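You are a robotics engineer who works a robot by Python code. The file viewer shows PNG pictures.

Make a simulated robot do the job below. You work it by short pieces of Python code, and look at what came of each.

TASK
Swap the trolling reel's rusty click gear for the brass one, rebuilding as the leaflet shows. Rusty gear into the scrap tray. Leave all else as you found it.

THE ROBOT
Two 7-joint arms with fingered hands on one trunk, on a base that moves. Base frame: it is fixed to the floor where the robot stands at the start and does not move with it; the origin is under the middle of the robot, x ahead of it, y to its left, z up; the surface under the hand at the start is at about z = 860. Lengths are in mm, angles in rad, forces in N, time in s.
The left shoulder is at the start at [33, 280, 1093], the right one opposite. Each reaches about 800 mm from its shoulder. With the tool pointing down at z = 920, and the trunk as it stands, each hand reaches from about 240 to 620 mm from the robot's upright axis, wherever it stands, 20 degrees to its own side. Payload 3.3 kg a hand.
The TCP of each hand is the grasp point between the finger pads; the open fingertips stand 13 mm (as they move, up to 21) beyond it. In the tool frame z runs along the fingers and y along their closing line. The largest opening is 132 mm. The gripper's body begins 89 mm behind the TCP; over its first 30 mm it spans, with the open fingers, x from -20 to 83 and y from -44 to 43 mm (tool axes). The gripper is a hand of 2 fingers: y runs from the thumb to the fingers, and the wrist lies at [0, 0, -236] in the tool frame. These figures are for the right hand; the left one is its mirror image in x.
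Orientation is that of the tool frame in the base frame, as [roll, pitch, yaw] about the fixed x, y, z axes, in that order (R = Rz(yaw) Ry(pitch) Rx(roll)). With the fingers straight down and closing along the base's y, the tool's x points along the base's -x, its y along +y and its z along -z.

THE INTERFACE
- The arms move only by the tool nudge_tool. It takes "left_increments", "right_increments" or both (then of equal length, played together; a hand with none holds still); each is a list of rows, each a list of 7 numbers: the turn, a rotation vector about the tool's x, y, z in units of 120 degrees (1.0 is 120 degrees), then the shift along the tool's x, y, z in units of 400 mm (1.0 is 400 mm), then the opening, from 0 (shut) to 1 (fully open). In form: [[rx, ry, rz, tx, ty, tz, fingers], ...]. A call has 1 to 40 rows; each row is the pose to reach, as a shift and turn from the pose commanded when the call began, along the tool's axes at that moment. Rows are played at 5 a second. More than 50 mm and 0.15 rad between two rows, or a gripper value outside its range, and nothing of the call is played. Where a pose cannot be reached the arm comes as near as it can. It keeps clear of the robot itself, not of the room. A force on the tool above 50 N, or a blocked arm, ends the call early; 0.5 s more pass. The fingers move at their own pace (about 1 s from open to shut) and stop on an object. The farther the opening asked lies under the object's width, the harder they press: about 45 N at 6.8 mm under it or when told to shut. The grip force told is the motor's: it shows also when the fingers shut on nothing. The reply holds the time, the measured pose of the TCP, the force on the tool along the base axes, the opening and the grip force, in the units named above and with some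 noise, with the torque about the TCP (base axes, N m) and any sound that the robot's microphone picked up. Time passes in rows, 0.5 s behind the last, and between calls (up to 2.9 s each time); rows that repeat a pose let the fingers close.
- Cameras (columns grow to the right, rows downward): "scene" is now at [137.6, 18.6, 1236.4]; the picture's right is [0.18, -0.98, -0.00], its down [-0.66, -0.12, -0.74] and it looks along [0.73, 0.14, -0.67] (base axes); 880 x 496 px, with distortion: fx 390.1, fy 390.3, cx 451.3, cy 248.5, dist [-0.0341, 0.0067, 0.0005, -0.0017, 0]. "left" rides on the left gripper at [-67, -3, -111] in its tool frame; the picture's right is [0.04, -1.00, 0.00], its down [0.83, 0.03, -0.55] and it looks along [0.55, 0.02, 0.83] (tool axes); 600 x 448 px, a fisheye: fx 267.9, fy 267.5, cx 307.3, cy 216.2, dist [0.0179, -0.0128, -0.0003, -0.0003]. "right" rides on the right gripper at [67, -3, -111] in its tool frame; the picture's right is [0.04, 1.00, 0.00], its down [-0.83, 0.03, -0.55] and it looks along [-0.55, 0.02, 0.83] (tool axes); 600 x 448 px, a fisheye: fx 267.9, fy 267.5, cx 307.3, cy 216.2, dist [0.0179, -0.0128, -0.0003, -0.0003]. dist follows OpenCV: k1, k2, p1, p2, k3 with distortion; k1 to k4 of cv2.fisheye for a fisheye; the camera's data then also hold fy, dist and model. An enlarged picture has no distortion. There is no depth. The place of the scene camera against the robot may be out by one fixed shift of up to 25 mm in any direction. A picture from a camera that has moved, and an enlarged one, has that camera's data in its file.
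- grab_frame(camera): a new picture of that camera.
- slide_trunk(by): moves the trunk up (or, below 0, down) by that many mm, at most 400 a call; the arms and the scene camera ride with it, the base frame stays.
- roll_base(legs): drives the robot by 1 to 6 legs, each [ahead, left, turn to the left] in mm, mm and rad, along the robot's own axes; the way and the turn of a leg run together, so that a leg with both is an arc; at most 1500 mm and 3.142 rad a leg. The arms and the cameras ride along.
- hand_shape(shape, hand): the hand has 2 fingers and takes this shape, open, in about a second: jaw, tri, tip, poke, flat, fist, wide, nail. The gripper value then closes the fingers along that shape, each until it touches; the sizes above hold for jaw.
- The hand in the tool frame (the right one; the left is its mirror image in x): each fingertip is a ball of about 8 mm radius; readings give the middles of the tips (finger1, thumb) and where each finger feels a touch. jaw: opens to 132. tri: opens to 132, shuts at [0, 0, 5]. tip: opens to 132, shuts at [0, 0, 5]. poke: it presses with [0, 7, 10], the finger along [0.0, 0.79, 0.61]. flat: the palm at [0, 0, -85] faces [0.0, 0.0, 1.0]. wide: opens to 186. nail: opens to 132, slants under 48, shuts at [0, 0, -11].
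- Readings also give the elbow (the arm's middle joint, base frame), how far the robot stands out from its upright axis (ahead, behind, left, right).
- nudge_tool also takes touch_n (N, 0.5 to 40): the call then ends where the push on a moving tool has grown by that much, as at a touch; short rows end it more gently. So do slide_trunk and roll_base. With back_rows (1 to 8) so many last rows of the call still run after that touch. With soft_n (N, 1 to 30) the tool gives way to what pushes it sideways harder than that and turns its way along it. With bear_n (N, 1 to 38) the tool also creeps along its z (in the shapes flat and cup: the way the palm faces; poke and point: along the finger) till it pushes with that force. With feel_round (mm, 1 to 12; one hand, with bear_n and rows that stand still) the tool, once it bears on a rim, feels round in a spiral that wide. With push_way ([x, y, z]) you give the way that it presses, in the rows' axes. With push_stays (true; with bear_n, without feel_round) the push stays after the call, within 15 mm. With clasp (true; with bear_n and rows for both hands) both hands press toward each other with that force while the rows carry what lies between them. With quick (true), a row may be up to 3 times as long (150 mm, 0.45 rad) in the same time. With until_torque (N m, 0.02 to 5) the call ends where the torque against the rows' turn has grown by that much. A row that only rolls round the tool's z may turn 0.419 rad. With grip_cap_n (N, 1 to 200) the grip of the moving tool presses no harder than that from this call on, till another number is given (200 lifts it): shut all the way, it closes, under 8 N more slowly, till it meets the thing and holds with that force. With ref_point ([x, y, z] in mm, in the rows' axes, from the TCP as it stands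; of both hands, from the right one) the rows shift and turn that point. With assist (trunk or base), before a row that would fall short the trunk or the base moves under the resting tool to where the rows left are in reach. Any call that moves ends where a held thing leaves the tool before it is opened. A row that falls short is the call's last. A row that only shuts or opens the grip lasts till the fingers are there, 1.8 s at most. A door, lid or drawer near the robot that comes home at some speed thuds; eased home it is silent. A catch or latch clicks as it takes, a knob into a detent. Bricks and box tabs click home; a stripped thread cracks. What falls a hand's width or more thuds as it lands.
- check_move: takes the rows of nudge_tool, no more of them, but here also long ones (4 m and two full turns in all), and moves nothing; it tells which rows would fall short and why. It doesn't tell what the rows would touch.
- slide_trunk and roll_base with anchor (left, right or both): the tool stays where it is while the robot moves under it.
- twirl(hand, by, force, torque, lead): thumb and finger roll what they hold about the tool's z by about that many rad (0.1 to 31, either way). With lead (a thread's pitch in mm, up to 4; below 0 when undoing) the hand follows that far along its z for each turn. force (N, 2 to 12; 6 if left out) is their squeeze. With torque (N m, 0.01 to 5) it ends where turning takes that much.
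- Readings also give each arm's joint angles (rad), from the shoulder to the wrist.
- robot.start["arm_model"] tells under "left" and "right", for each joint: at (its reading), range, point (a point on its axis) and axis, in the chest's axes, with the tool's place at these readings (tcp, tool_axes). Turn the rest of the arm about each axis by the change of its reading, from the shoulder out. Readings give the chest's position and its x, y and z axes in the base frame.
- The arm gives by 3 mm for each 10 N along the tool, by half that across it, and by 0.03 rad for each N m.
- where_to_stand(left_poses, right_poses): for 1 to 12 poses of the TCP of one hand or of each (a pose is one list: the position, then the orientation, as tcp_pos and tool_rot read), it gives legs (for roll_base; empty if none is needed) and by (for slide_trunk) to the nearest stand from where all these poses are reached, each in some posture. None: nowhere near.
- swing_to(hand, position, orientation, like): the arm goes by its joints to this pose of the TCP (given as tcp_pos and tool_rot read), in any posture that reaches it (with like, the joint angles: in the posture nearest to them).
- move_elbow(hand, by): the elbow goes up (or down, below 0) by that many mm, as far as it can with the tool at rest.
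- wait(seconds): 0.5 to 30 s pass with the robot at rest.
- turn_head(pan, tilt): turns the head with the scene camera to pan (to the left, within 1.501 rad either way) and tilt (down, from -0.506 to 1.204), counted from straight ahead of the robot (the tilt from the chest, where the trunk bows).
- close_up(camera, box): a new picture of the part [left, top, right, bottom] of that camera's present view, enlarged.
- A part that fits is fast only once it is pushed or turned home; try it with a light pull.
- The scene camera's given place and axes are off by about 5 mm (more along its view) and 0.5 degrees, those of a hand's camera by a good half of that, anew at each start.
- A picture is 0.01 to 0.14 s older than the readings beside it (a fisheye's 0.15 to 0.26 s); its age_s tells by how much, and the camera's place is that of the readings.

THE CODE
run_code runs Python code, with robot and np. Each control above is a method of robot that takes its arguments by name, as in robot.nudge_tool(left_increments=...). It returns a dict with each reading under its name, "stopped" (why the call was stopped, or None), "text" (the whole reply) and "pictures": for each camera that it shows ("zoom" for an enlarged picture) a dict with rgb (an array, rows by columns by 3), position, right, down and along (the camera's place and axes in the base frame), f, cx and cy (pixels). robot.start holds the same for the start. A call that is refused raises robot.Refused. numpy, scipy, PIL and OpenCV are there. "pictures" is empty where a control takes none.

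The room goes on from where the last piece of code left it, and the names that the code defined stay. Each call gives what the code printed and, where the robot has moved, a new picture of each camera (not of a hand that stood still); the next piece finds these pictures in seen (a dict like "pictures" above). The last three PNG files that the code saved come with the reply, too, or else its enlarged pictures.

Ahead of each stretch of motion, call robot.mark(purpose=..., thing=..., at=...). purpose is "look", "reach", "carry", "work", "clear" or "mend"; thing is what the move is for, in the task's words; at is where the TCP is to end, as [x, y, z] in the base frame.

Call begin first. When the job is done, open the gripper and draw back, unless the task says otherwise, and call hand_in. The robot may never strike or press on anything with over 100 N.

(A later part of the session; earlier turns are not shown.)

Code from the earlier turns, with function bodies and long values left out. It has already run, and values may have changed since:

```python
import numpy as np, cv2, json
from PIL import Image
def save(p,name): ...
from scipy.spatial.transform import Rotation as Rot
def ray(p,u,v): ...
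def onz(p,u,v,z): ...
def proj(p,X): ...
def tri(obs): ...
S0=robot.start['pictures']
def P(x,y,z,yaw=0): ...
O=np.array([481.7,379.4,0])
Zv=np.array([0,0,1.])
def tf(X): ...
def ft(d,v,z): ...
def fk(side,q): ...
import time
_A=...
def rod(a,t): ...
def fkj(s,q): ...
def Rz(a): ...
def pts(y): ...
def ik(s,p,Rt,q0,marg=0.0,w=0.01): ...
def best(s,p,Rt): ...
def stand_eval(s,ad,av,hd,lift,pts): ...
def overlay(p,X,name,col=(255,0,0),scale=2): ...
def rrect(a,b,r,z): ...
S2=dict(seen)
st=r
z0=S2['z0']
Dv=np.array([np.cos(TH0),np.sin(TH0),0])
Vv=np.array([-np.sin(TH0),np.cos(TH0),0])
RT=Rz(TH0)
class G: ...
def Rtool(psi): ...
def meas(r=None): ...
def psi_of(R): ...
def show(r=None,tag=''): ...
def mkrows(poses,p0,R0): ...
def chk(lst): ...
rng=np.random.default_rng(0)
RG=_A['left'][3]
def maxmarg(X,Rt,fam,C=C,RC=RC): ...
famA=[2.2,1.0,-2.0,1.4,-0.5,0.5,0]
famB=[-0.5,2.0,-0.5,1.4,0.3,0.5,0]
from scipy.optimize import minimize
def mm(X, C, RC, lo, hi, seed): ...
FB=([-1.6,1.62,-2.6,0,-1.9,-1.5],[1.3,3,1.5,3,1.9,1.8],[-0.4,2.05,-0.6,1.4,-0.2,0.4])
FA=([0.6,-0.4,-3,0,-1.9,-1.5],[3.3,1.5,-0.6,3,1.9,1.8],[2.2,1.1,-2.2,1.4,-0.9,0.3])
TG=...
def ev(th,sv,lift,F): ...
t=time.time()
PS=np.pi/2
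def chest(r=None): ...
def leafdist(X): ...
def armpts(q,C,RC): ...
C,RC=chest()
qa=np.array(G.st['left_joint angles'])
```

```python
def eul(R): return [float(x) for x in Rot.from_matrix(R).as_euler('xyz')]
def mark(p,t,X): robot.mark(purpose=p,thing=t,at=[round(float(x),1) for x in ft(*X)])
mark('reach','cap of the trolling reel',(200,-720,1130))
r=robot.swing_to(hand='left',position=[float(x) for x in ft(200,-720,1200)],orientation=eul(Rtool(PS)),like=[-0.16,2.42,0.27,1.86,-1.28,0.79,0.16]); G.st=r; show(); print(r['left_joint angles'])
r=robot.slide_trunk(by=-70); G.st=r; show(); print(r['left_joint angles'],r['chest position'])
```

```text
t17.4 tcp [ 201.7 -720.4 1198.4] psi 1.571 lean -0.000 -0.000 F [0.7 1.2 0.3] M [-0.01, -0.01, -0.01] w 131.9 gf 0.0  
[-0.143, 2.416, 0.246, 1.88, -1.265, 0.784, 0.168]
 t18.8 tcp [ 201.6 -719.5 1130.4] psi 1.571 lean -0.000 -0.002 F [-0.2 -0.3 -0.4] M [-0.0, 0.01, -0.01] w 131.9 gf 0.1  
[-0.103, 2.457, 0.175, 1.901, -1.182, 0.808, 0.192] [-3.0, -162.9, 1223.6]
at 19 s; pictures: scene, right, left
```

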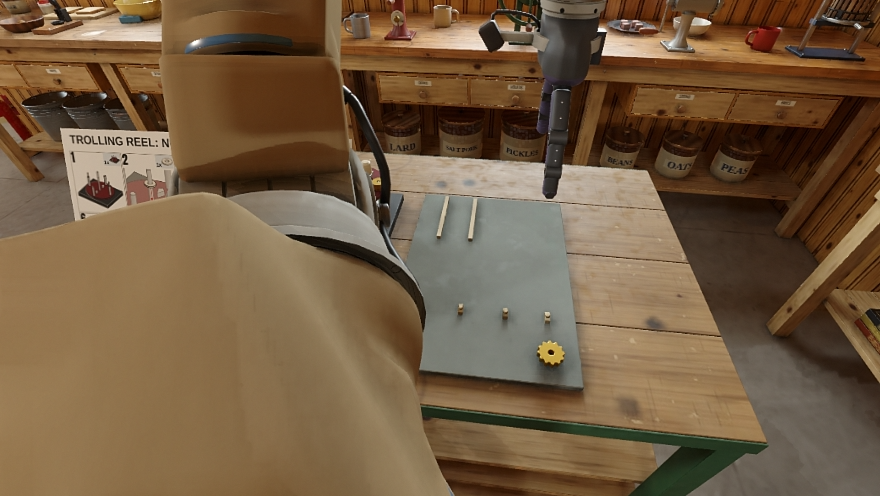

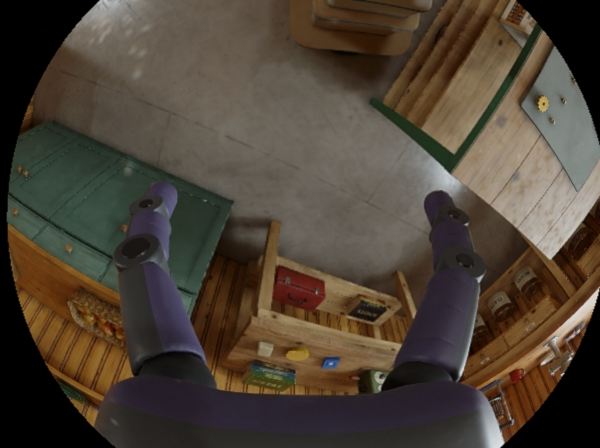

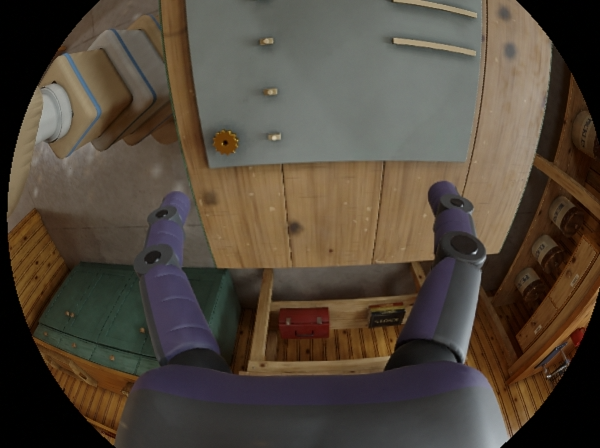

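```python
V={}; V['a']=dict(seen)
def zoom(box,name=None,cam='left'):
    p=robot.close_up(camera=cam,box=[float(b) for b in box])['pictures']['zoom']
    if name: save(p,name)
    return p
V['a_rests']=zoom([200,25,335,160],'z0.png'); V['a_dow']=zoom([380,0,490,80],'z1.png')
def dense(pts,step=45):
    p=tf(meas()[0]); out=[]
    for X in pts:
        X=np.array(X,float); n=max(1,int(np.ceil(np.linalg.norm(X-p)/step))); out+=list(np.linspace(p,X,n+1)[1:]); p=X
    return [(x,PS) for x in out]
reel=[(330,-600,1100),(362,-390,1070),(362,-390,895),(362,-390,1070)]
for more in ([(362,-324,960),(362,-456,960)],[(380,-594,1030),(380,-594,880)],[(330,-620,1030),(150,-630,940),(150,-630,885)],[(330,-620,1030),(150,-700,930),(150,-700,885),(150,-770,885),(85,-770,885)],[(344,-190,1000),(344,-190,920)],[(330,-620,1030),(400,-740,880),(260,-740,880)]):
    chk(dense(reel+more,80))
```

```text
every row is in reach
left fingertips at the last pose, as now bent (base frame): [[646.0, -134.0, 955.0], [790.0, -171.0, 955.0]]
every row is in reach
left fingertips at the last pose, as now bent (base frame): [[629.0, -272.0, 875.0], [773.0, -309.0, 875.0]]
every row is in reach
left fingertips at the last pose, as now bent (base frame): [[397.0, -249.0, 880.0], [541.0, -286.0, 880.0]]
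every row is in reach
left fingertips at the last pose, as now bent (base frame): [[299.0, -369.0, 879.0], [443.0, -406.0, 880.0]]
every row is in reach
left fingertips at the last pose, as now bent (base frame): [[695.0, 128.0, 916.0], [839.0, 91.0, 916.0]]
left hand would fall short: row 18 (row 18: joint 1 at its end (1 is at the shoulder); short by 12.0 mm and 0.0 rad; another posture of the arm reaches the last pose; with assist the robot looks for a place from which the rows are in reach)
left fingertips at the last pose, as now bent (base frame): [[476.0, -383.0, 875.0], [620.0, -420.0, 875.0]]
at 19 s; pictures: scene, z0.png, z1.png
```

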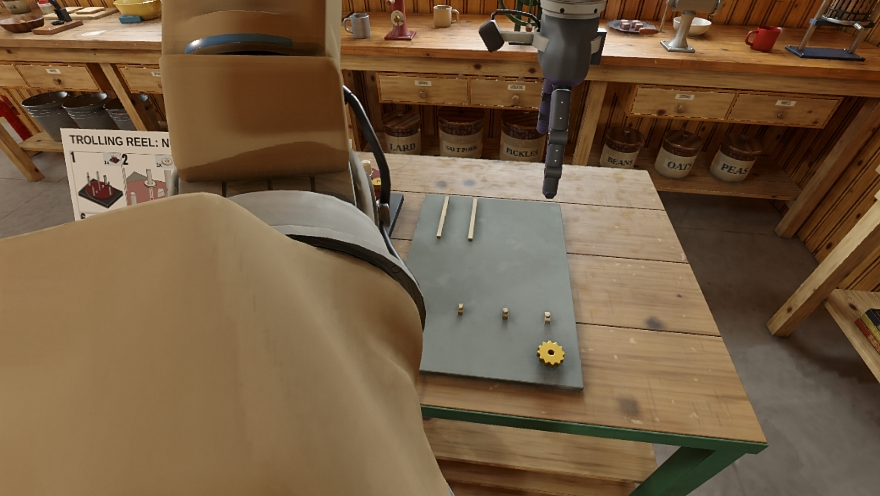

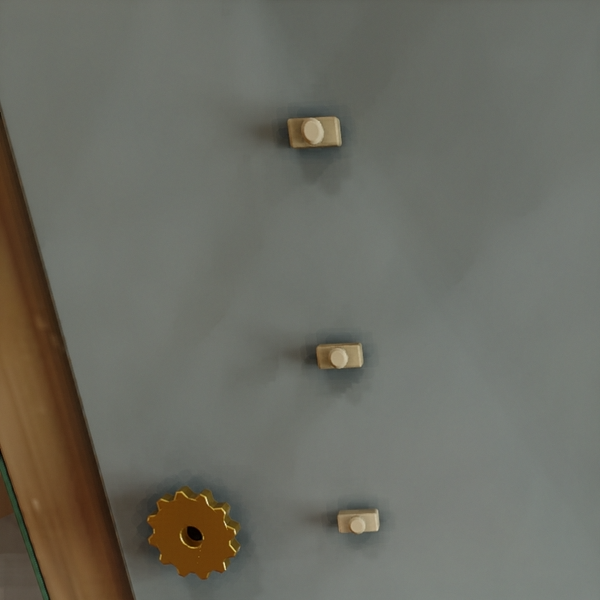

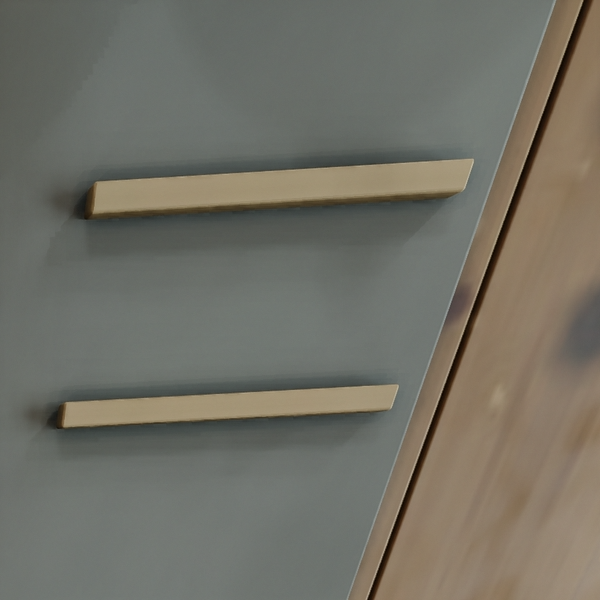

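```python
def smooth(pts,rad=60):
    pts=[np.array(p,float) for p in pts]; out=[pts[0]]
    for i in range(1,len(pts)-1):
        a,b,c=pts[i-1],pts[i],pts[i+1]; la=np.linalg.norm(b-a); lc=np.linalg.norm(c-b)
        rr=rad[i-1] if hasattr(rad,'__len__') else rad
        if la<1e-6 or lc<1e-6: continue
        r1=min(rr,la*(1 if i==1 else .5)); r2=min(rr,lc*(1 if i==len(pts)-2 else .5))
        p1=b+(a-b)/la*r1; p2=b+(c-b)/lc*r2
        for t in np.linspace(0,1,12): out.append((1-t)**2*p1+2*t*(1-t)*b+t*t*p2)
    out.append(pts[-1]); return np.array(out)
def sample(path,vmax=42,acc=14,v0=8,v1=5,nmin=1):
    s=np.r_[0,np.cumsum(np.linalg.norm(np.diff(path,axis=0),axis=1))]; L=s[-1]
    if L<1e-6: return np.repeat(path[-1:],nmin,0)
    ss=np.linspace(0,L,400); v=np.minimum(vmax,np.minimum(np.sqrt(v0**2+2*acc*ss),np.sqrt(v1**2+2*acc*(L-ss))))
    t=np.r_[0,np.cumsum(np.diff(ss)/(0.5*(v[1:]+v[:-1])))]; n=max(nmin,int(np.ceil(t[-1])))
    si=np.interp(np.linspace(0,t[-1],n+1)[1:],t,ss)
    return np.stack([np.interp(si,s,path[:,k]) for k in range(3)],1)
G.cmd=None; G.log=[]
def sync():
    p,R=meas(); G.cmd=(p,R)
def play(poses,tag='',quiet=False,**kw):
    p0,R0=G.cmd; rows=mkrows(poses,p0,R0)
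    r=robot.nudge_tool(left_increments=rows,**kw); G.st=r; G.g=poses[-1][2]
    if r['stopped'] or any(k in kw for k in ('bear_n','soft_n')): sync()
    else: G.cmd=(poses[-1][0].copy(),poses[-1][1].copy())
    G.log.append((tag,tf(poses[-1][0]),r['text']))
    if not quiet: show(r,tag)
    return r
def cur(): return tf(G.cmd[0])
def go(pts,w=None,psi=None,R=None,rad=60,hold=0,tag='',wspan=(0,1),rspan=(0,1),vmax=42,acc=14,v0=8,v1=5,nmin=1,**kw):
    p0,R0=G.cmd; R1=R if R is not None else (Rtool(psi) if psi is not None else R0)
    rv=Rot.from_matrix(R0.T@R1).as_rotvec(); nmin=max(nmin,int(np.ceil(np.linalg.norm(rv)/0.135/(rspan[1]-rspan[0])))+(rspan!=(0,1)))
    X=sample(smooth([tf(p0)]+list(pts),rad),vmax,acc,v0,v1,nmin); n=len(X); g1=G.g if w is None else w/132.
    poses=[]
    for i,x in enumerate(X):
        t=(i+1)/n; a=np.clip((t-wspan[0])/(wspan[1]-wspan[0]),0,1); b=np.clip((t-rspan[0])/(rspan[1]-rspan[0]),0,1)
        poses.append((ft(*x),R0@Rot.from_rotvec(rv*b).as_matrix(),G.g+(g1-G.g)*a))
    poses+=[poses[-1]]*hold
    return play(poses,tag,**kw)
sync()
r=go([(350,-620,1120),(362,-455,1080)],w=60,psi=PS,rad=90,hold=1)
print(r['left_joint angles'],r['left_fingertips'])
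V['b']=r['pictures']; print(r['pictures'].keys())
```

```text
t22.3 tcp [ 359.4 -455.8 1081. ] psi 1.571 lean -0.000 -0.000 F [-0.4 -0.1 -0.5] M [-0.0, 0.02, 0.01] w 59.3 gf 0.1  
   > left joints allow a turn about the tool's z of: [3.665, -4.014]
[0.143, 2.292, -0.82, 1.319, -1.124, 0.845, -0.852] [[-0.5, 37.8, 5.9], [0.0, -37.5, 4.7]]
dict_keys([])
at 22 s; pictures: scene, left
```

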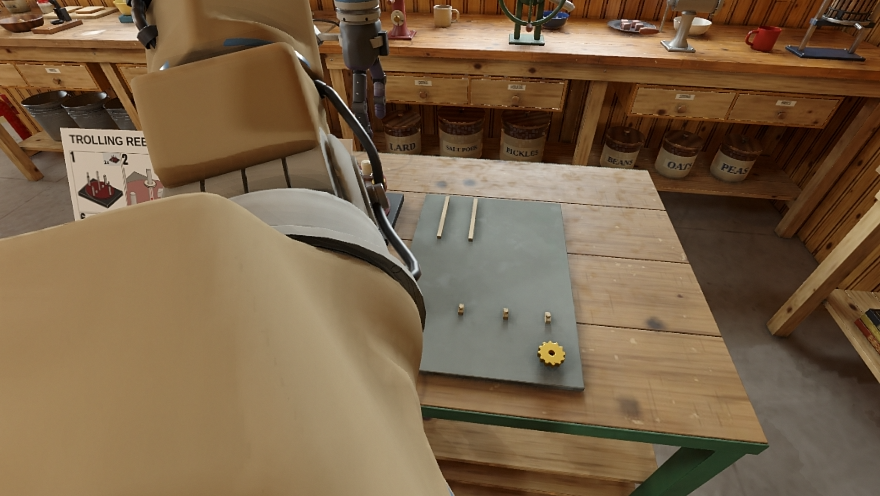

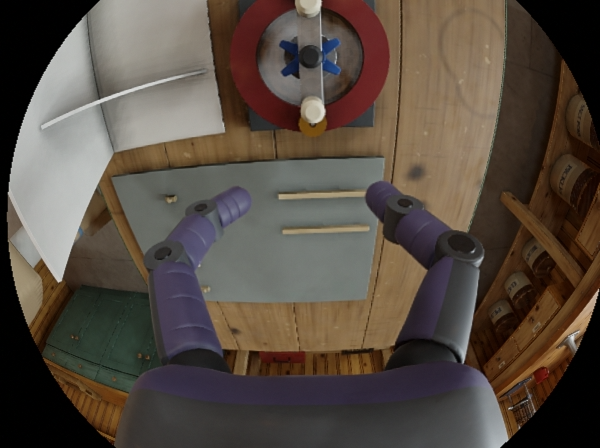

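```python
V['b']=dict(seen)
V['b1']=zoom([225,0,395,145],'z0.png'); V['b2']=zoom([270,15,350,95],'z1.png')
print({k:v for k,v in V['b2'].items() if k!='rgb'}, tf(V['b2']['position']))
```

```text
{'position': array([ 736.9,  -87.2, 1190.7]), 'right': array([ 1. , -0.3,  0. ]), 'down': array([-0.2, -0.8,  0.6]), 'along': array([-0.2, -0.5, -0.8]), 'f': 1325.7, 'cx': 282.9, 'cy': 1242.7, 'age_s': 0.223} [ 363.3 -388.4 1190.7]
at 22 s; pictures: z0.png, z1.png
```

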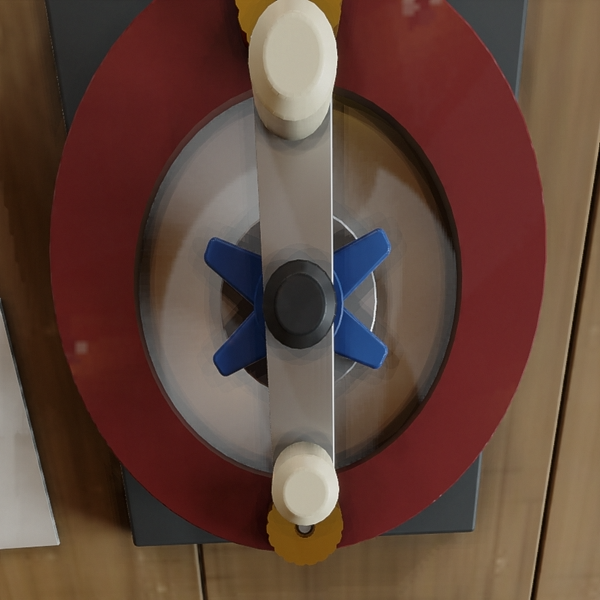

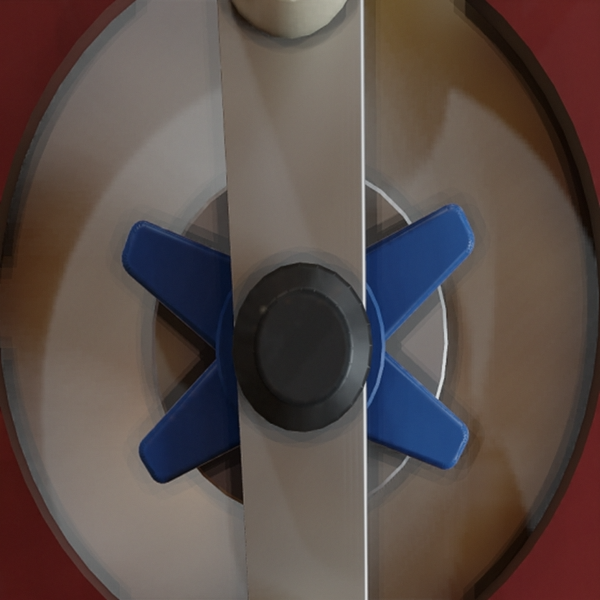

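```python
for n,a,b in [('cap',('b2',304,346),(197,338)),('nutR',('b1',305,528),(229,253)),('knobR',('b1',305,495),(178,306)),('knobL',('b1',294,55),(200,381)),('plateFR',('b1',135,545),(413,193)),('plateBR',('b1',473,531),(205,137))]:
    X,e=tri([(V[a[0]],a[1],a[2]),(z0,*b)]); print(n,tf(X),e)
def ftv(X): X=np.atleast_2d(X); return O+X[:,0:1]*Dv+X[:,1:2]*Vv+X[:,2:3]*Zv
def rect(p,c,z,half=60,n=800,name=None,grid=10):
    # top view: right = +depth, up = +v
    a=np.linspace(-half,half,n); DD,VV=np.meshgrid(c[0]+a,c[1]-a)
    uv=proj(p,ftv(np.c_[DD.ravel(),VV.ravel(),np.full(n*n,z)])).astype(np.float32).reshape(n,n,2)
    im=cv2.remap(p['rgb'],uv[...,0],uv[...,1],cv2.INTER_CUBIC)
    if name:
        o=im.copy(); k=(n-1)/(2*half)
        if grid:
          for x in np.arange(np.ceil((c[0]-half)/grid)*grid,c[0]+half,grid):
            for y in np.arange(np.ceil((c[1]-half)/grid)*grid,c[1]+half,grid):
                cv2.circle(o,(int(round((x-c[0]+half)*k)),int(round((c[1]+half-y)*k))),1,(0,255,0),-1)
          for x in np.arange(np.ceil((c[0]-half)/grid)*grid,c[0]+half,grid): cv2.putText(o,'%g'%x,(int((x-c[0]+half)*k)-12,12),0,0.35,(255,255,0),1)
          for y in np.arange(np.ceil((c[1]-half)/grid)*grid,c[1]+half,grid): cv2.putText(o,'%g'%y,(0,int((c[1]+half-y)*k)+4),0,0.35,(255,255,0),1)
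        Image.fromarray(o).save(name)
    return im
rect(V['b1'],(364,-390),948,85,name='z0.png'); 
def circ(p,c,r,z,n=60):
    t=np.linspace(0,2*np.pi,n,endpoint=False); return ftv(np.c_[c[0]+r*np.cos(t),c[1]+r*np.sin(t),np.full(n,z)])
im=cv2.resize(z0['rgb'][180:420,130:400],None,fx=4,fy=4,interpolation=cv2.INTER_CUBIC); Image.fromarray(im).save('z1.png')
```

```text
cap [ 366.  -387.   987.1] [0.2, 0.2]
nutR [ 364.5 -446.5  955. ] [1.8, 1.8]
knobR [ 365.5 -428.9  994.2] [0.5, 0.5]
knobL [ 365.6 -345.6  993.3] [0.5, 0.5]
plateFR [ 292.3 -472.   875.4] [0.6, 0.6]
plateBR [ 437.9 -470.1  877.9] [1.9, 1.9]
at 22 s; pictures: z0.png, z1.png
```

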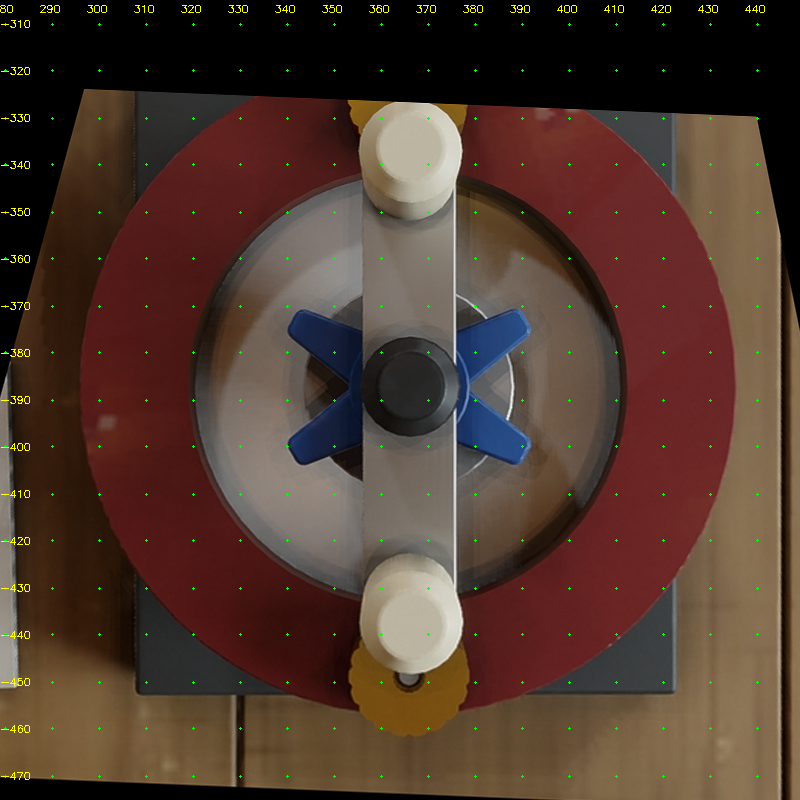

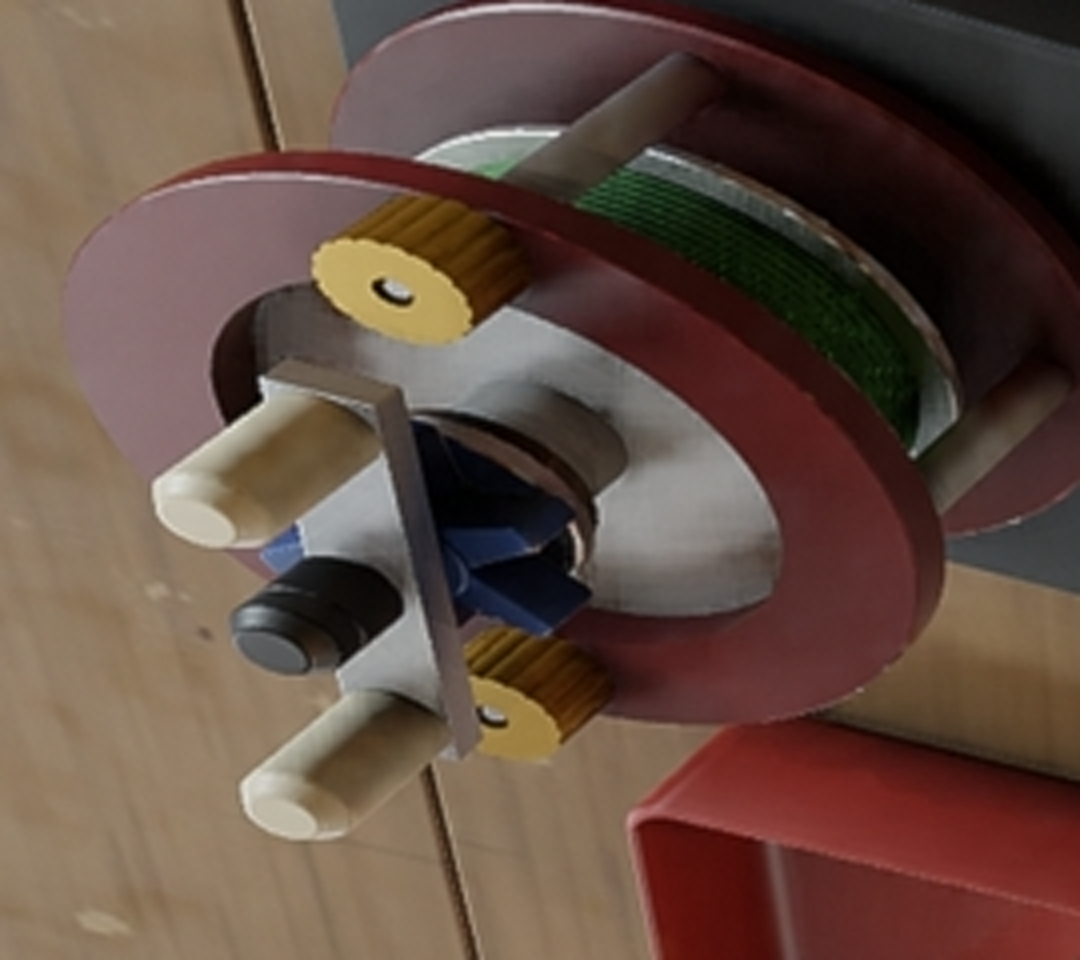

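```python
mark('reach','cap',(366,-387,977))
r=go([(366,-387,1050),(366,-387,1006)],w=36,rad=40,hold=1)
print(r['left_fingertips'])
for i in range(4):
    q=robot.grab_frame(camera='left'); print(tf(q['pictures']['left']['position']), np.round(q['pictures']['left']['along'],4).tolist(), list(q.keys()) if i==0 else '')
V['c']=q['pictures']['left']
V['c1']=zoom([235,90,385,240],'z0.png'); V['c2']=zoom([210,0,410,200],'z1.png')
```

```text
t23.7 tcp [ 363.3 -388.7 1006.9] psi 1.569 lean -0.002 -0.002 F [-1.3 -0.5 -0.1] M [-0.0, 0.01, -0.03] w 36.5 gf 0.0  
   > left joints allow a turn about the tool's z of: [3.491, -4.189]
[[0.8, 25.3, 5.4], [-0.6, -27.3, 5.2]]
[ 366.2 -319.5 1117.5] [-0.1617, -0.5302, -0.8323] ['stopped', 'text', 'taken', 'pictures']
[ 366.2 -319.5 1117.5] [-0.1617, -0.5302, -0.8323] 
[ 366.2 -319.5 1117.5] [-0.1617, -0.5302, -0.8323] 
[ 366.2 -319.5 1117.5] [-0.1617, -0.5302, -0.8323]
at 24 s; pictures: scene, left, z0.png, z1.png
```

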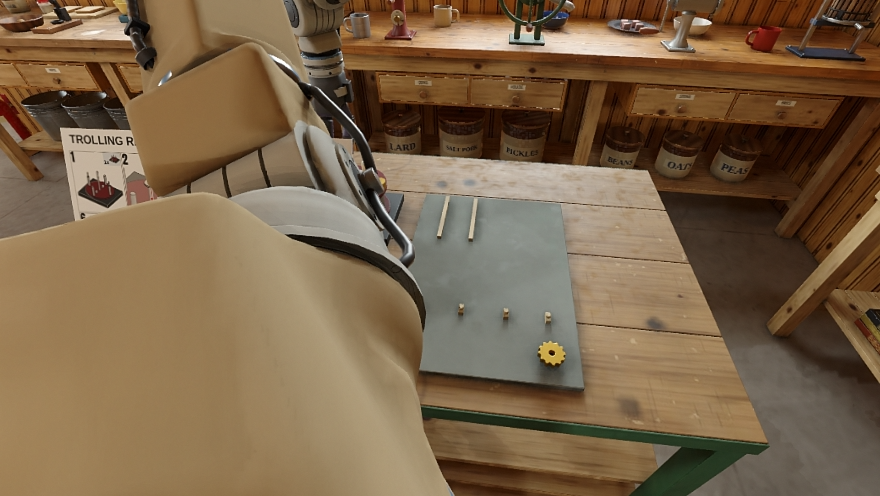

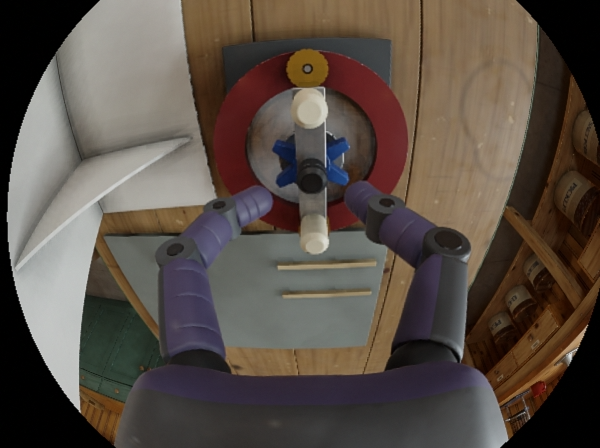

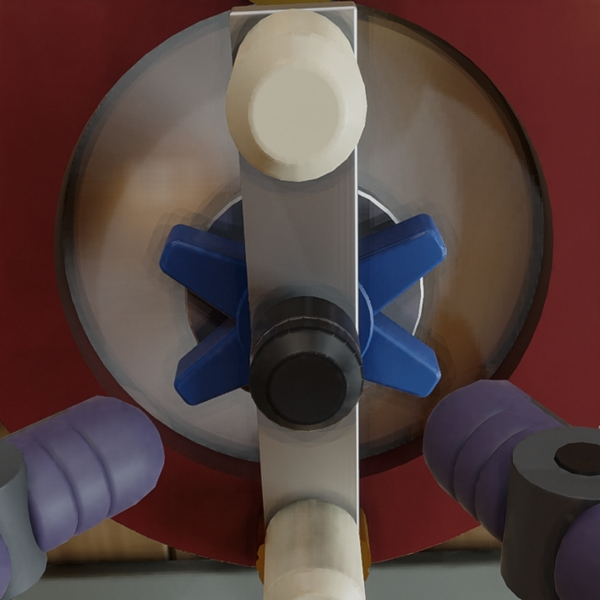

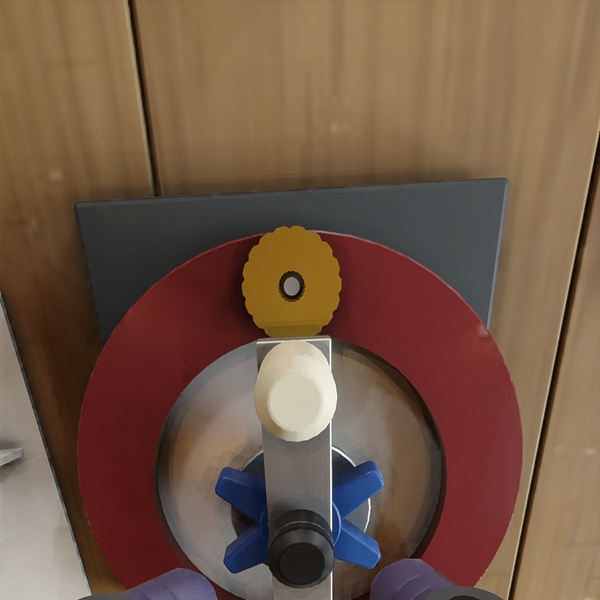

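```python
def camtool(p,r):
    t,R=meas(r); return R.T@(p['position']-t), R.T@np.array([p['right'],p['down'],p['along']]).T
print(tf(seen['left']['position']),tf(robot.grab_frame(camera='left')['pictures']['left']['position']))
a,b=camtool(seen['left'],G.st); print(a,np.round(b,4).tolist())
a,b=camtool(S0['left'],robot.start); print(a,np.round(b,4).tolist())
a,b=camtool(S2['left'],st); print(a,np.round(b,4).tolist())
for n,obs in [('cap',[(V['b2'],304,346),(V['c1'],307,390)]),('knobL',[(V['b1'],294,55),(V['c1'],296,113)]),('starBL',[(V['b2'],461,207),(V['c1'],432,231)]),('starFR',[(V['b2'],157,482),(V['c1'],190,404)])]:
    X,e=tri(obs); print(n,tf(X),e)
print('nutL',tf(onz(V['c2'],291,286,955)),'plate',tf(onz(V['c2'],77,205,876)),tf(onz(V['c2'],505,181,876)))
t,R=meas(); p=V['c1']; im=p['rgb'].copy()
for tip in G.st['left_fingertips']:
    X=t+R@np.array(tip); u,v=proj(p,X)[0]; d=(X-p['position'])@p['along']; print(u,v,p['f']*8/d)
    cv2.circle(im,(int(u),int(v)),int(p['f']*8/d),(0,255,0),1)
Image.fromarray(cv2.resize(im[300:600],None,fx=2,fy=2)).save('z0.png')
```

```text
[ 366.2 -319.5 1117.5] [ 366.2 -319.5 1117.5]
[ -69.    -2.6 -110.7] [[0.04, 0.8328, 0.5521], [-0.9992, 0.0332, 0.0224], [0.0003, -0.5526, 0.8334]]
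[ -66.3   -2.9 -110.3] [[0.0424, 0.8327, 0.5523], [-0.9991, 0.0337, 0.026], [0.0029, -0.5529, 0.8332]]
[ -66.5   -2.5 -111.3] [[0.0389, 0.8336, 0.5512], [-0.9992, 0.0317, 0.0226], [0.0014, -0.5517, 0.8341]]
cap [ 366.1 -387.1  982.9] [0.1, 0.1]
knobL [ 366.  -345.2  990.1] [0.1, 0.1]
starBL [ 388.5 -371.8  955.9] [0.5, 0.5]
starFR [ 343.5 -403.5  954.4] [0.3, 0.3]
nutL [ 365.7 -325.8  955. ] plate [ 293.9 -302.4  876. ] [ 437.8 -302.   876. ]
110.38477869771816 472.21410736921734 56.89250371025926
486.83712896300824 451.4097156673083 57.79281214301542
at 24 s; pictures: z0.png
```

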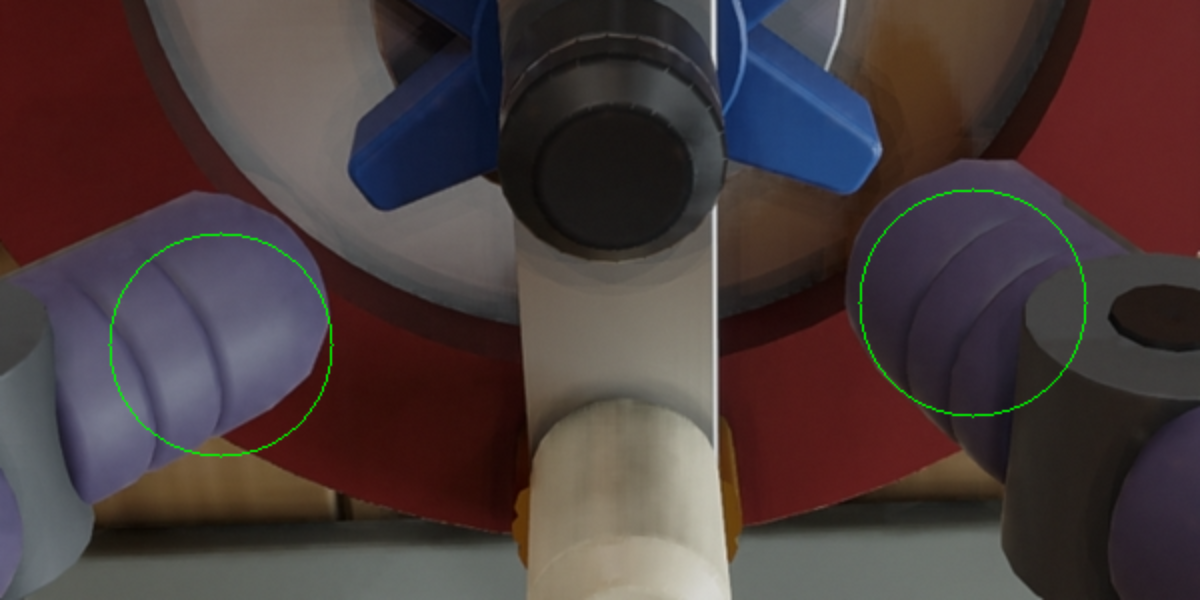

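```python
CA=np.array([-66.6,-2.7,-110.8]); CB=np.array([[0.0404, 0.8330, 0.5519], [-0.9992, 0.0329, 0.0236], [0.0015, -0.5524, 0.8336]]); u_,s_,vt_=np.linalg.svd(CB); CB=u_@vt_
def campose(p):
    Rc=np.array([p['right'],p['down'],p['along']]).T; u_,s_,vt_=np.linalg.svd(Rc@CB.T); R=u_@vt_
    return p['position']-R@CA,R
def now(pr=True):
    p=robot.grab_frame(camera='left')['pictures']['left']; t,R=campose(p); G.pic=p
    if pr:
        zt=RT.T@R[:,2]; print('   cam-tcp',tf(t),'psi %.4f lean %.4f %.4f'%(psi_of(R),zt[0],zt[1]),'cmd',cur())
    return t,R
def csync(): G.cmd=now(False)
def grip(w,cap=None,n=1,**kw):
    if cap: kw['grip_cap_n']=cap
    return play([(G.cmd[0],G.cmd[1],w/132.)]*n,'grip',**kw)
csync(); now()
AX=np.array([366.1,-387.1])
go([(*AX,979)],psi=PS,w=30,hold=1); now()
grip(0,cap=25); print(G.st['text']); now()
zoom([235,110,385,260],'z0.png');
```

```text
cam-tcp [ 363.4 -386.3 1006.9] psi 1.5697 lean -0.0004 -0.0023 cmd [ 363.4 -386.3 1006.9]
 t25.2 tcp [ 368.4 -388.2  980.6] psi 1.571 lean -0.003 0.006 F [ 1.7 -0.6  4.5] M [-0.0, 0.09, -0.01] w 29.9 gf 0.0  
   > left_touch: [[4.3, 18.6, 12.5], -]
   > left joints allow a turn about the tool's z of: [3.491, -4.189]
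   cam-tcp [ 368.3 -388.1  980. ] psi 1.5731 lean 0.0007 0.0058 cmd [ 366.1 -387.1  979. ]
grip t26.3 tcp [ 367.3 -387.2  980.8] psi 1.574 lean -0.007 0.009 F [-2.8  1.2  8.4] M [-0.04, 0.15, 0.0] w 17.2 gf 3.8  
   > left_touch: [[3.5, 14.4, 13.9], [5.0, -21.0, 14.4]]
   > left joints allow a turn about the tool's z of: [3.491, -4.189]
clock: 26.3
left_tcp_pos: [741.0, -87.1, 980.8]
left_tool_rot: [3.135, 0.009, -1.819]
left_wrist_force: [-2.4, 1.9, 8.4]
left_mean force: [-0.94, 0.73, 7.17]
left_moment: [0.0, 0.15, 0.0]
left_gripper_width: 17.2
left_finger_force: 3.8
left_shape: jaw
left_fingertips: [[-0.1, 14.6, 4.7], [0.8, -19.1, 4.3]]
left_touch: [[3.5, 14.4, 13.9], [5.0, -21.0, 14.4]]
left_joint angles: [0.344, 2.086, -1.14, 1.246, -0.981, 0.689, -0.932]
left_elbow: [526.2, -49.3, 1342.0]
right_tcp_pos: [-113.3, -549.6, 1227.2]
right_tool_rot: [-3.141, -0.003, 1.765]
right_wrist_force: [-0.4, 0.2, 0.1]
right_mean force: [0.16, 0.38, 0.34]
right_moment: [0.03, 0.01, 0.03]
right_gripper_width: 132.0
right_finger_force: 0.1
right_shape: jaw
right_fingertips: [[-0.1, 73.8, 4.5], [0.5, -74.0, 5.0]]
right_joint angles: [2.691, 0.099, -2.238, 1.384, -1.47, 1.147, 0.941]
right_elbow: [-257.1, -377.1, 1478.0]
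left joints allow a turn about the tool's z of: [3.491, -4.189]
trunk travel left (down, up): [-505.0, 256.0]
robot x, y, heading: [-9.7, -157.0, -1.38]
stands out: [415.0, 296.0, 805.0, 357.0]
chest position: [-4.2, -162.0, 1223.0]
chest axes: [[0.1932, -0.981, -0.0201], [0.9811, 0.1932, -0.0011], [0.005, -0.0195, 0.9998]]
head pan, tilt: [1.25, 0.75]
   cam-tcp [ 365.7 -386.6  981.3] psi 1.5739 lean -0.0048 0.0066 cmd [ 366.1 -387.1  979. ]
at 26 s; pictures: scene, left, z0.png
```

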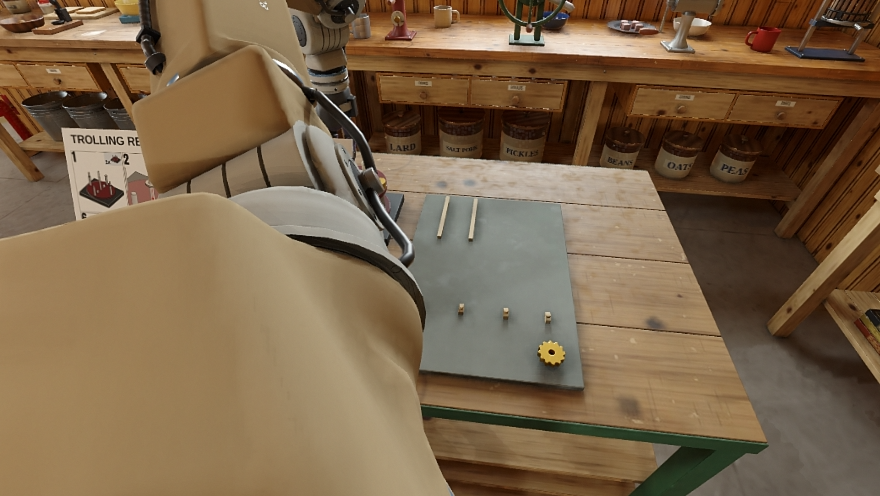

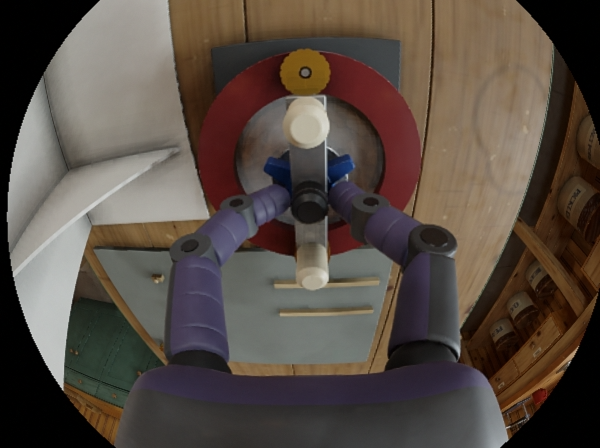

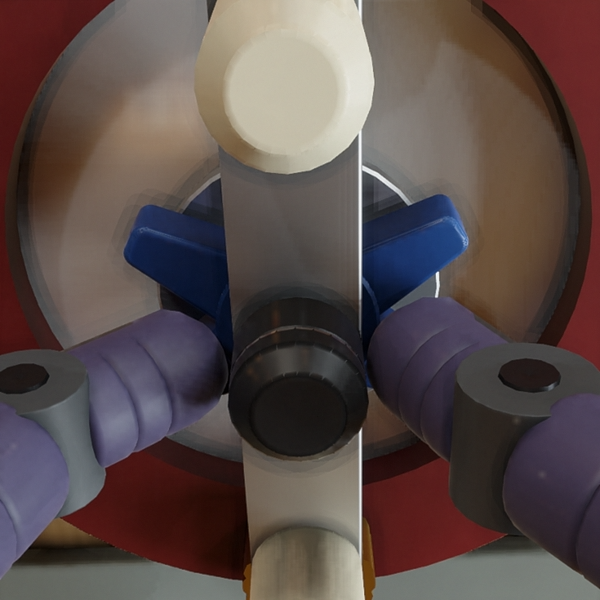

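```python
V['d']=G.pic; V['d1']=zoom([235,110,385,260]); V['d2']=zoom([205,20,405,220],'z0.png')
F={'cap':dict(b2=(304,346),c1=(307,390),d1=(297,411),z0=(197,338)),'knobL':dict(b1=(294,55),c1=(296,113),d1=(283,91),z0=(200,381)),'starBL':dict(b2=(461,207),c1=(432,231),d1=(456,214))}
V['z0']=z0
import itertools
for n,o in F.items():
    for a,b in itertools.combinations(o,2):
        X,e=tri([(V[a],*o[a]),(V[b],*o[b])]); print(n,a,b,tf(X),e)
for k in ('b2','c1','d1'): print(k,tf(V[k]['position']),np.round(RT.T@V[k]['along'],4).tolist(),V[k]['f'],V[k]['cx'],V[k]['cy'])
```

```text
cap b2 c1 [ 366.1 -387.1  982.9] [0.1, 0.1]
cap b2 d1 [ 366.4 -387.1  986.6] [0.3, 0.3]
cap b2 z0 [ 366.  -387.   987.1] [0.2, 0.2]
cap c1 d1 [ 366.5 -378.4 1000.4] [0.5, 0.5]
cap c1 z0 [ 366.3 -385.6  986.3] [0.3, 0.3]
cap d1 z0 [ 366.4 -386.7  987. ] [0.4, 0.4]
knobL b1 c1 [ 366.  -345.2  990.1] [0.1, 0.1]
knobL b1 d1 [ 366.3 -345.9  993.3] [0.3, 0.3]
knobL b1 z0 [ 365.6 -345.6  993.3] [0.5, 0.5]
knobL c1 d1 [ 366.5 -341.  1011.8] [0.6, 0.6]
knobL c1 z0 [ 365.8 -344.6  992.9] [0.1, 0.1]
knobL d1 z0 [ 366.  -345.5  993.3] [0.8, 0.8]
starBL b2 c1 [ 388.5 -371.8  955.9] [0.5, 0.5]
starBL b2 d1 [ 388.9 -372.   960.3] [0.4, 0.4]
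starBL c1 d1 [ 383.8 -359.9  991.9] [0.7, 0.7]
b2 [ 363.3 -388.4 1190.7] [-0.0227, -0.5543, -0.8321] 1325.7 282.9 1242.7
c1 [ 366.2 -319.5 1117.5] [-0.0246, -0.5538, -0.8323] 966.8 288.4 508.8
d1 [ 368.8 -320.7 1092.5] [-0.0258, -0.5464, -0.8371] 989.9 288.6 428.9
at 26 s; pictures: z0.png
```

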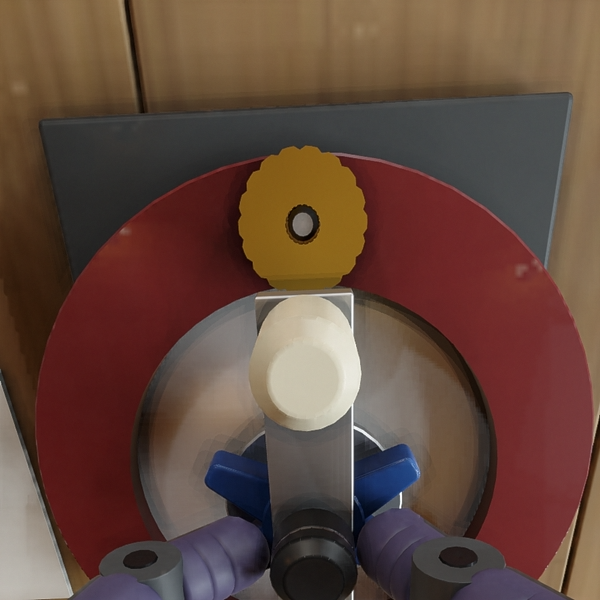

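```python
def toolpic(p,a=None,B=None):
    # the same picture with its camera given in the tool frame
    q=dict(p); a=CA if a is None else a; B=CB if B is None else B
    q['position']=a; q['right'],q['down'],q['along']=B[:,0],B[:,1],B[:,2]; return q
def sphere_sil(p,X,r,n=80):
    d=X-p['position']; L=np.linalg.norm(d); d=d/L; e1=np.cross(d,[1,0,0.2]); e1/=np.linalg.norm(e1); e2=np.cross(d,e1)
    t=np.linspace(0,2*np.pi,n); rr=r*np.sqrt(1-(r/L)**2); c=p['position']+d*(L-r*r/L)
    return proj(p,c+rr*(np.cos(t)[:,None]*e1+np.sin(t)[:,None]*e2))
tiles=[]
for p,w in ((S0['left'],132),(V['a']['left'],132),(V['b']['left'],59.5),(V['c'],36.3)):
    q=toolpic(p); row=[]
    for sg in (1,-1):
        X=np.array([0,sg*(w/2+8.2)-0.4,5.]); s=sphere_sil(q,X,8.2); c=np.round(s.mean(0)).astype(int); k=8
        im=cv2.resize(p['rgb'][c[1]-28:c[1]+28,c[0]-28:c[0]+28],None,fx=k,fy=k,interpolation=cv2.INTER_CUBIC)
        im=np.clip(im*1.6,0,255).astype(np.uint8)
        for u,v in s: cv2.circle(im,(int((u-c[0]+28+.5)*k),int((v-c[1]+28+.5)*k)),1,(0,255,0),-1)
        row.append(im)
    tiles.append(np.hstack(row))
Image.fromarray(np.vstack([np.hstack(tiles[:2]),np.hstack(tiles[2:])])).save('z0.png')
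```

```text
at 26 s; pictures: z0.png
```

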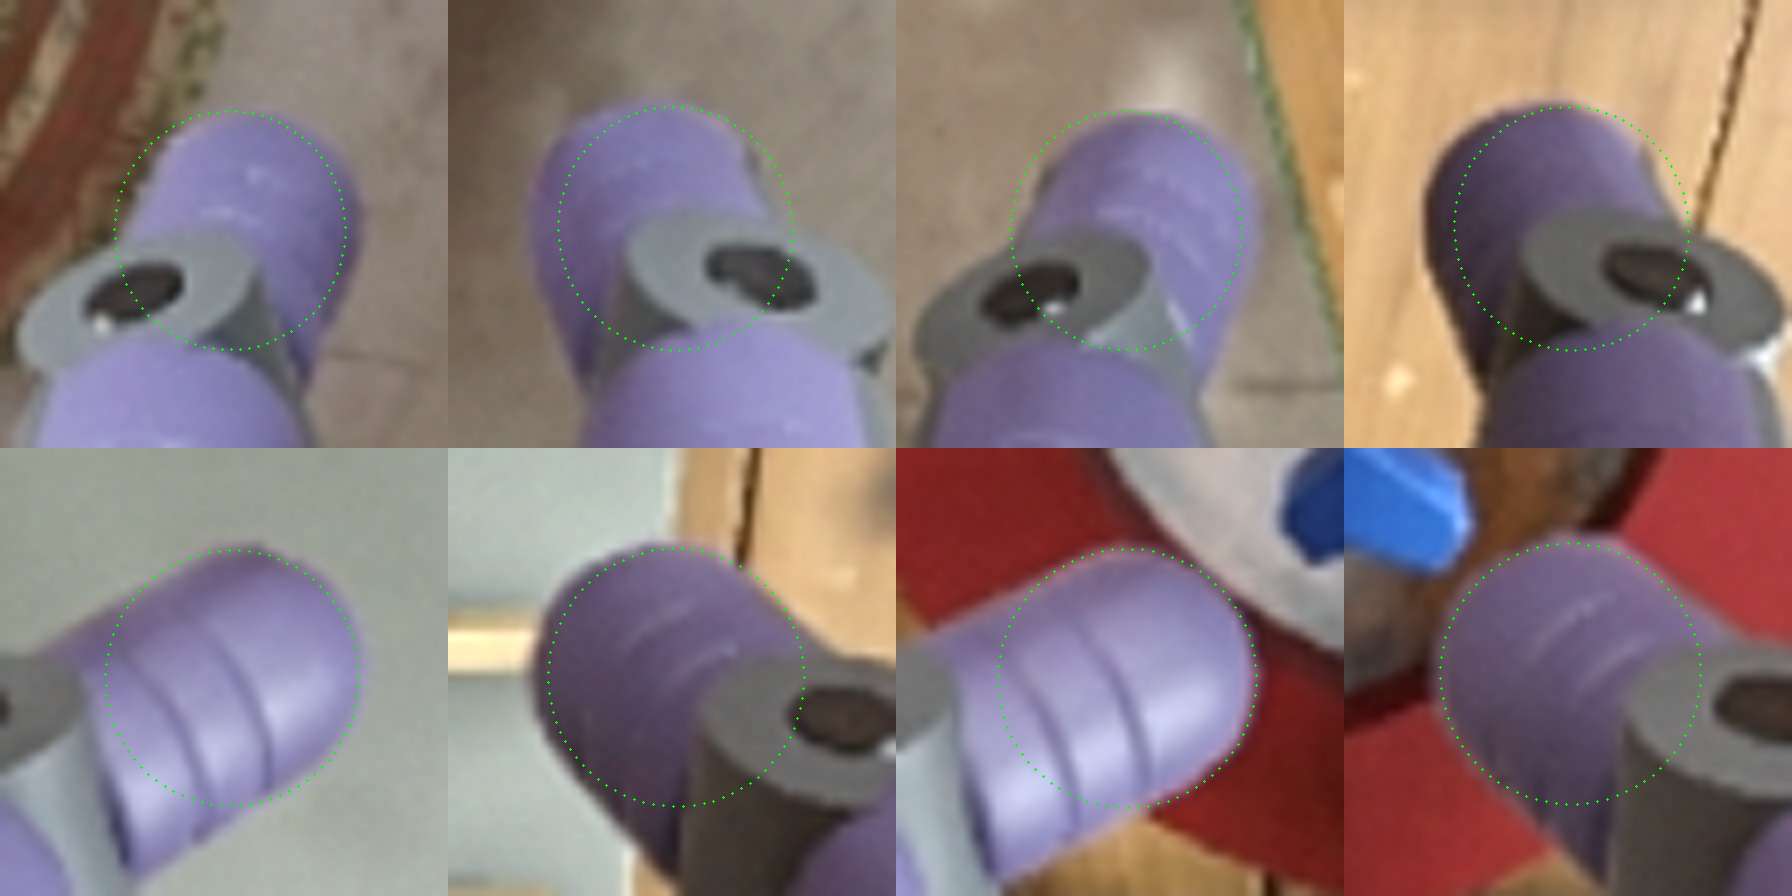

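```python
mark('mend','cap',(366.7,-384.5,986))
AX=np.array([366.7,-384.5])
go([(*AX,986)],psi=PS,w=26,wspan=(0,0.3),hold=1,nmin=2); now()
print(G.st['left_fingertips'])
V['e']=G.pic; V['e1']=zoom([235,110,385,260],'z0.png')
```

```text
t27.1 tcp [ 367.3 -384.5  984.9] psi 1.570 lean -0.006 0.007 F [-0.1  0.5  0.8] M [-0.01, -0.0, 0.01] w 27.6 gf 0.0  
   > left joints allow a turn about the tool's z of: [3.491, -4.189]
   cam-tcp [ 367.3 -384.5  985.6] psi 1.5706 lean -0.0014 0.0061 cmd [ 366.7 -384.5  986. ]
[[0.0, 20.9, 5.5], [-0.1, -22.3, 4.9]]
at 27 s; pictures: scene, left, z0.png
```

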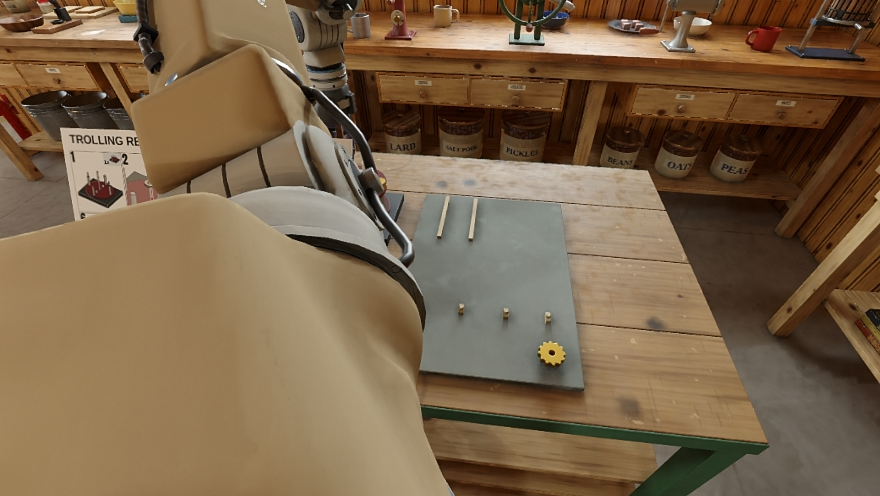

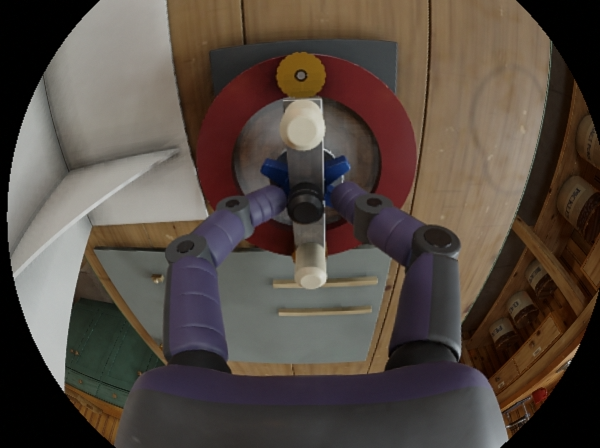

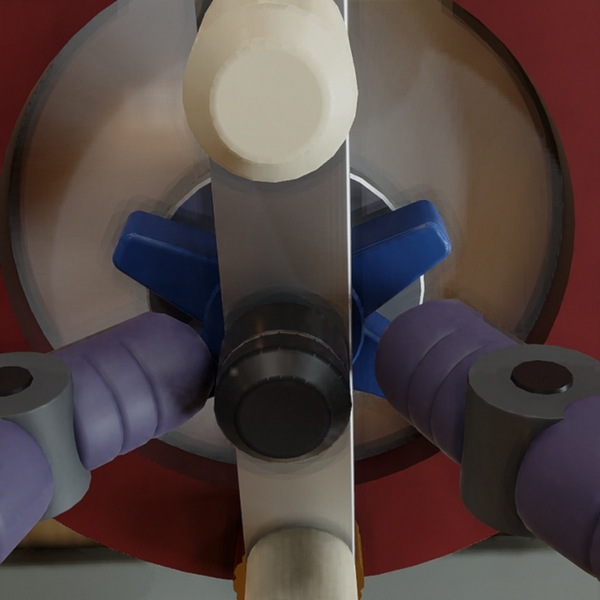

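```python
AX=np.array([365.6,-384.5])
mark('work','cap (pull off)',(*AX,1020))
G.cmd=(ft(366.7,-384.5,986),G.cmd[1])
play([(ft(*AX,986),G.cmd[1],0.0)]*3,'grip',grip_cap_n=25); now(); print(G.st['left_fingertips'])
V['capgrip']=zoom([235,110,385,260],'z0.png')
go([(*AX,1002)],vmax=3,v0=2,v1=3,touch_n=30); now()
zoom([235,110,385,260],'z1.png');
```

```text
grip t28.2 tcp [ 368.  -384.6  984.9] psi 1.570 lean -0.006 0.007 F [ 0.8  0.8 -0.1] M [-0.02, -0.01, -0.02] w 15.4 gf 24.6  
   > left_touch: [[0.2, 9.4, 4.0], [-0.4, -9.5, 4.4]]
   > left joints allow a turn about the tool's z of: [3.491, -4.189]
   cam-tcp [ 368.  -384.   985.3] psi 1.5710 lean -0.0013 0.0066 cmd [ 365.6 -384.5  986. ]
[[-0.3, 15.4, 3.6], [-0.3, -14.8, 4.6]]
 t29.7 tcp [ 366.4 -384.9  997.4] psi 1.570 lean -0.001 0.007 F [0.9 0.6 8.5] M [-0.03, 0.02, 0.03] w 0.0 gf 6.7 STOP: stopped in row 6 (left hand): the held thing left the tool; the commanded pose is now the measured one
   > left_touch: [[-0.3, 1.9, 10.7], -]
   > left joints allow a turn about the tool's z of: [3.491, -4.189]
   > heard: pop
   > stopped in row 6 (left hand): the held thing left the tool; the commanded pose is now the measured one
   cam-tcp [ 367.8 -384.4  998.4] psi 1.5728 lean 0.0013 0.0065 cmd [ 366.4 -384.9  997.4]
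at 30 s; pictures: scene, left, z0.png, z1.png
```

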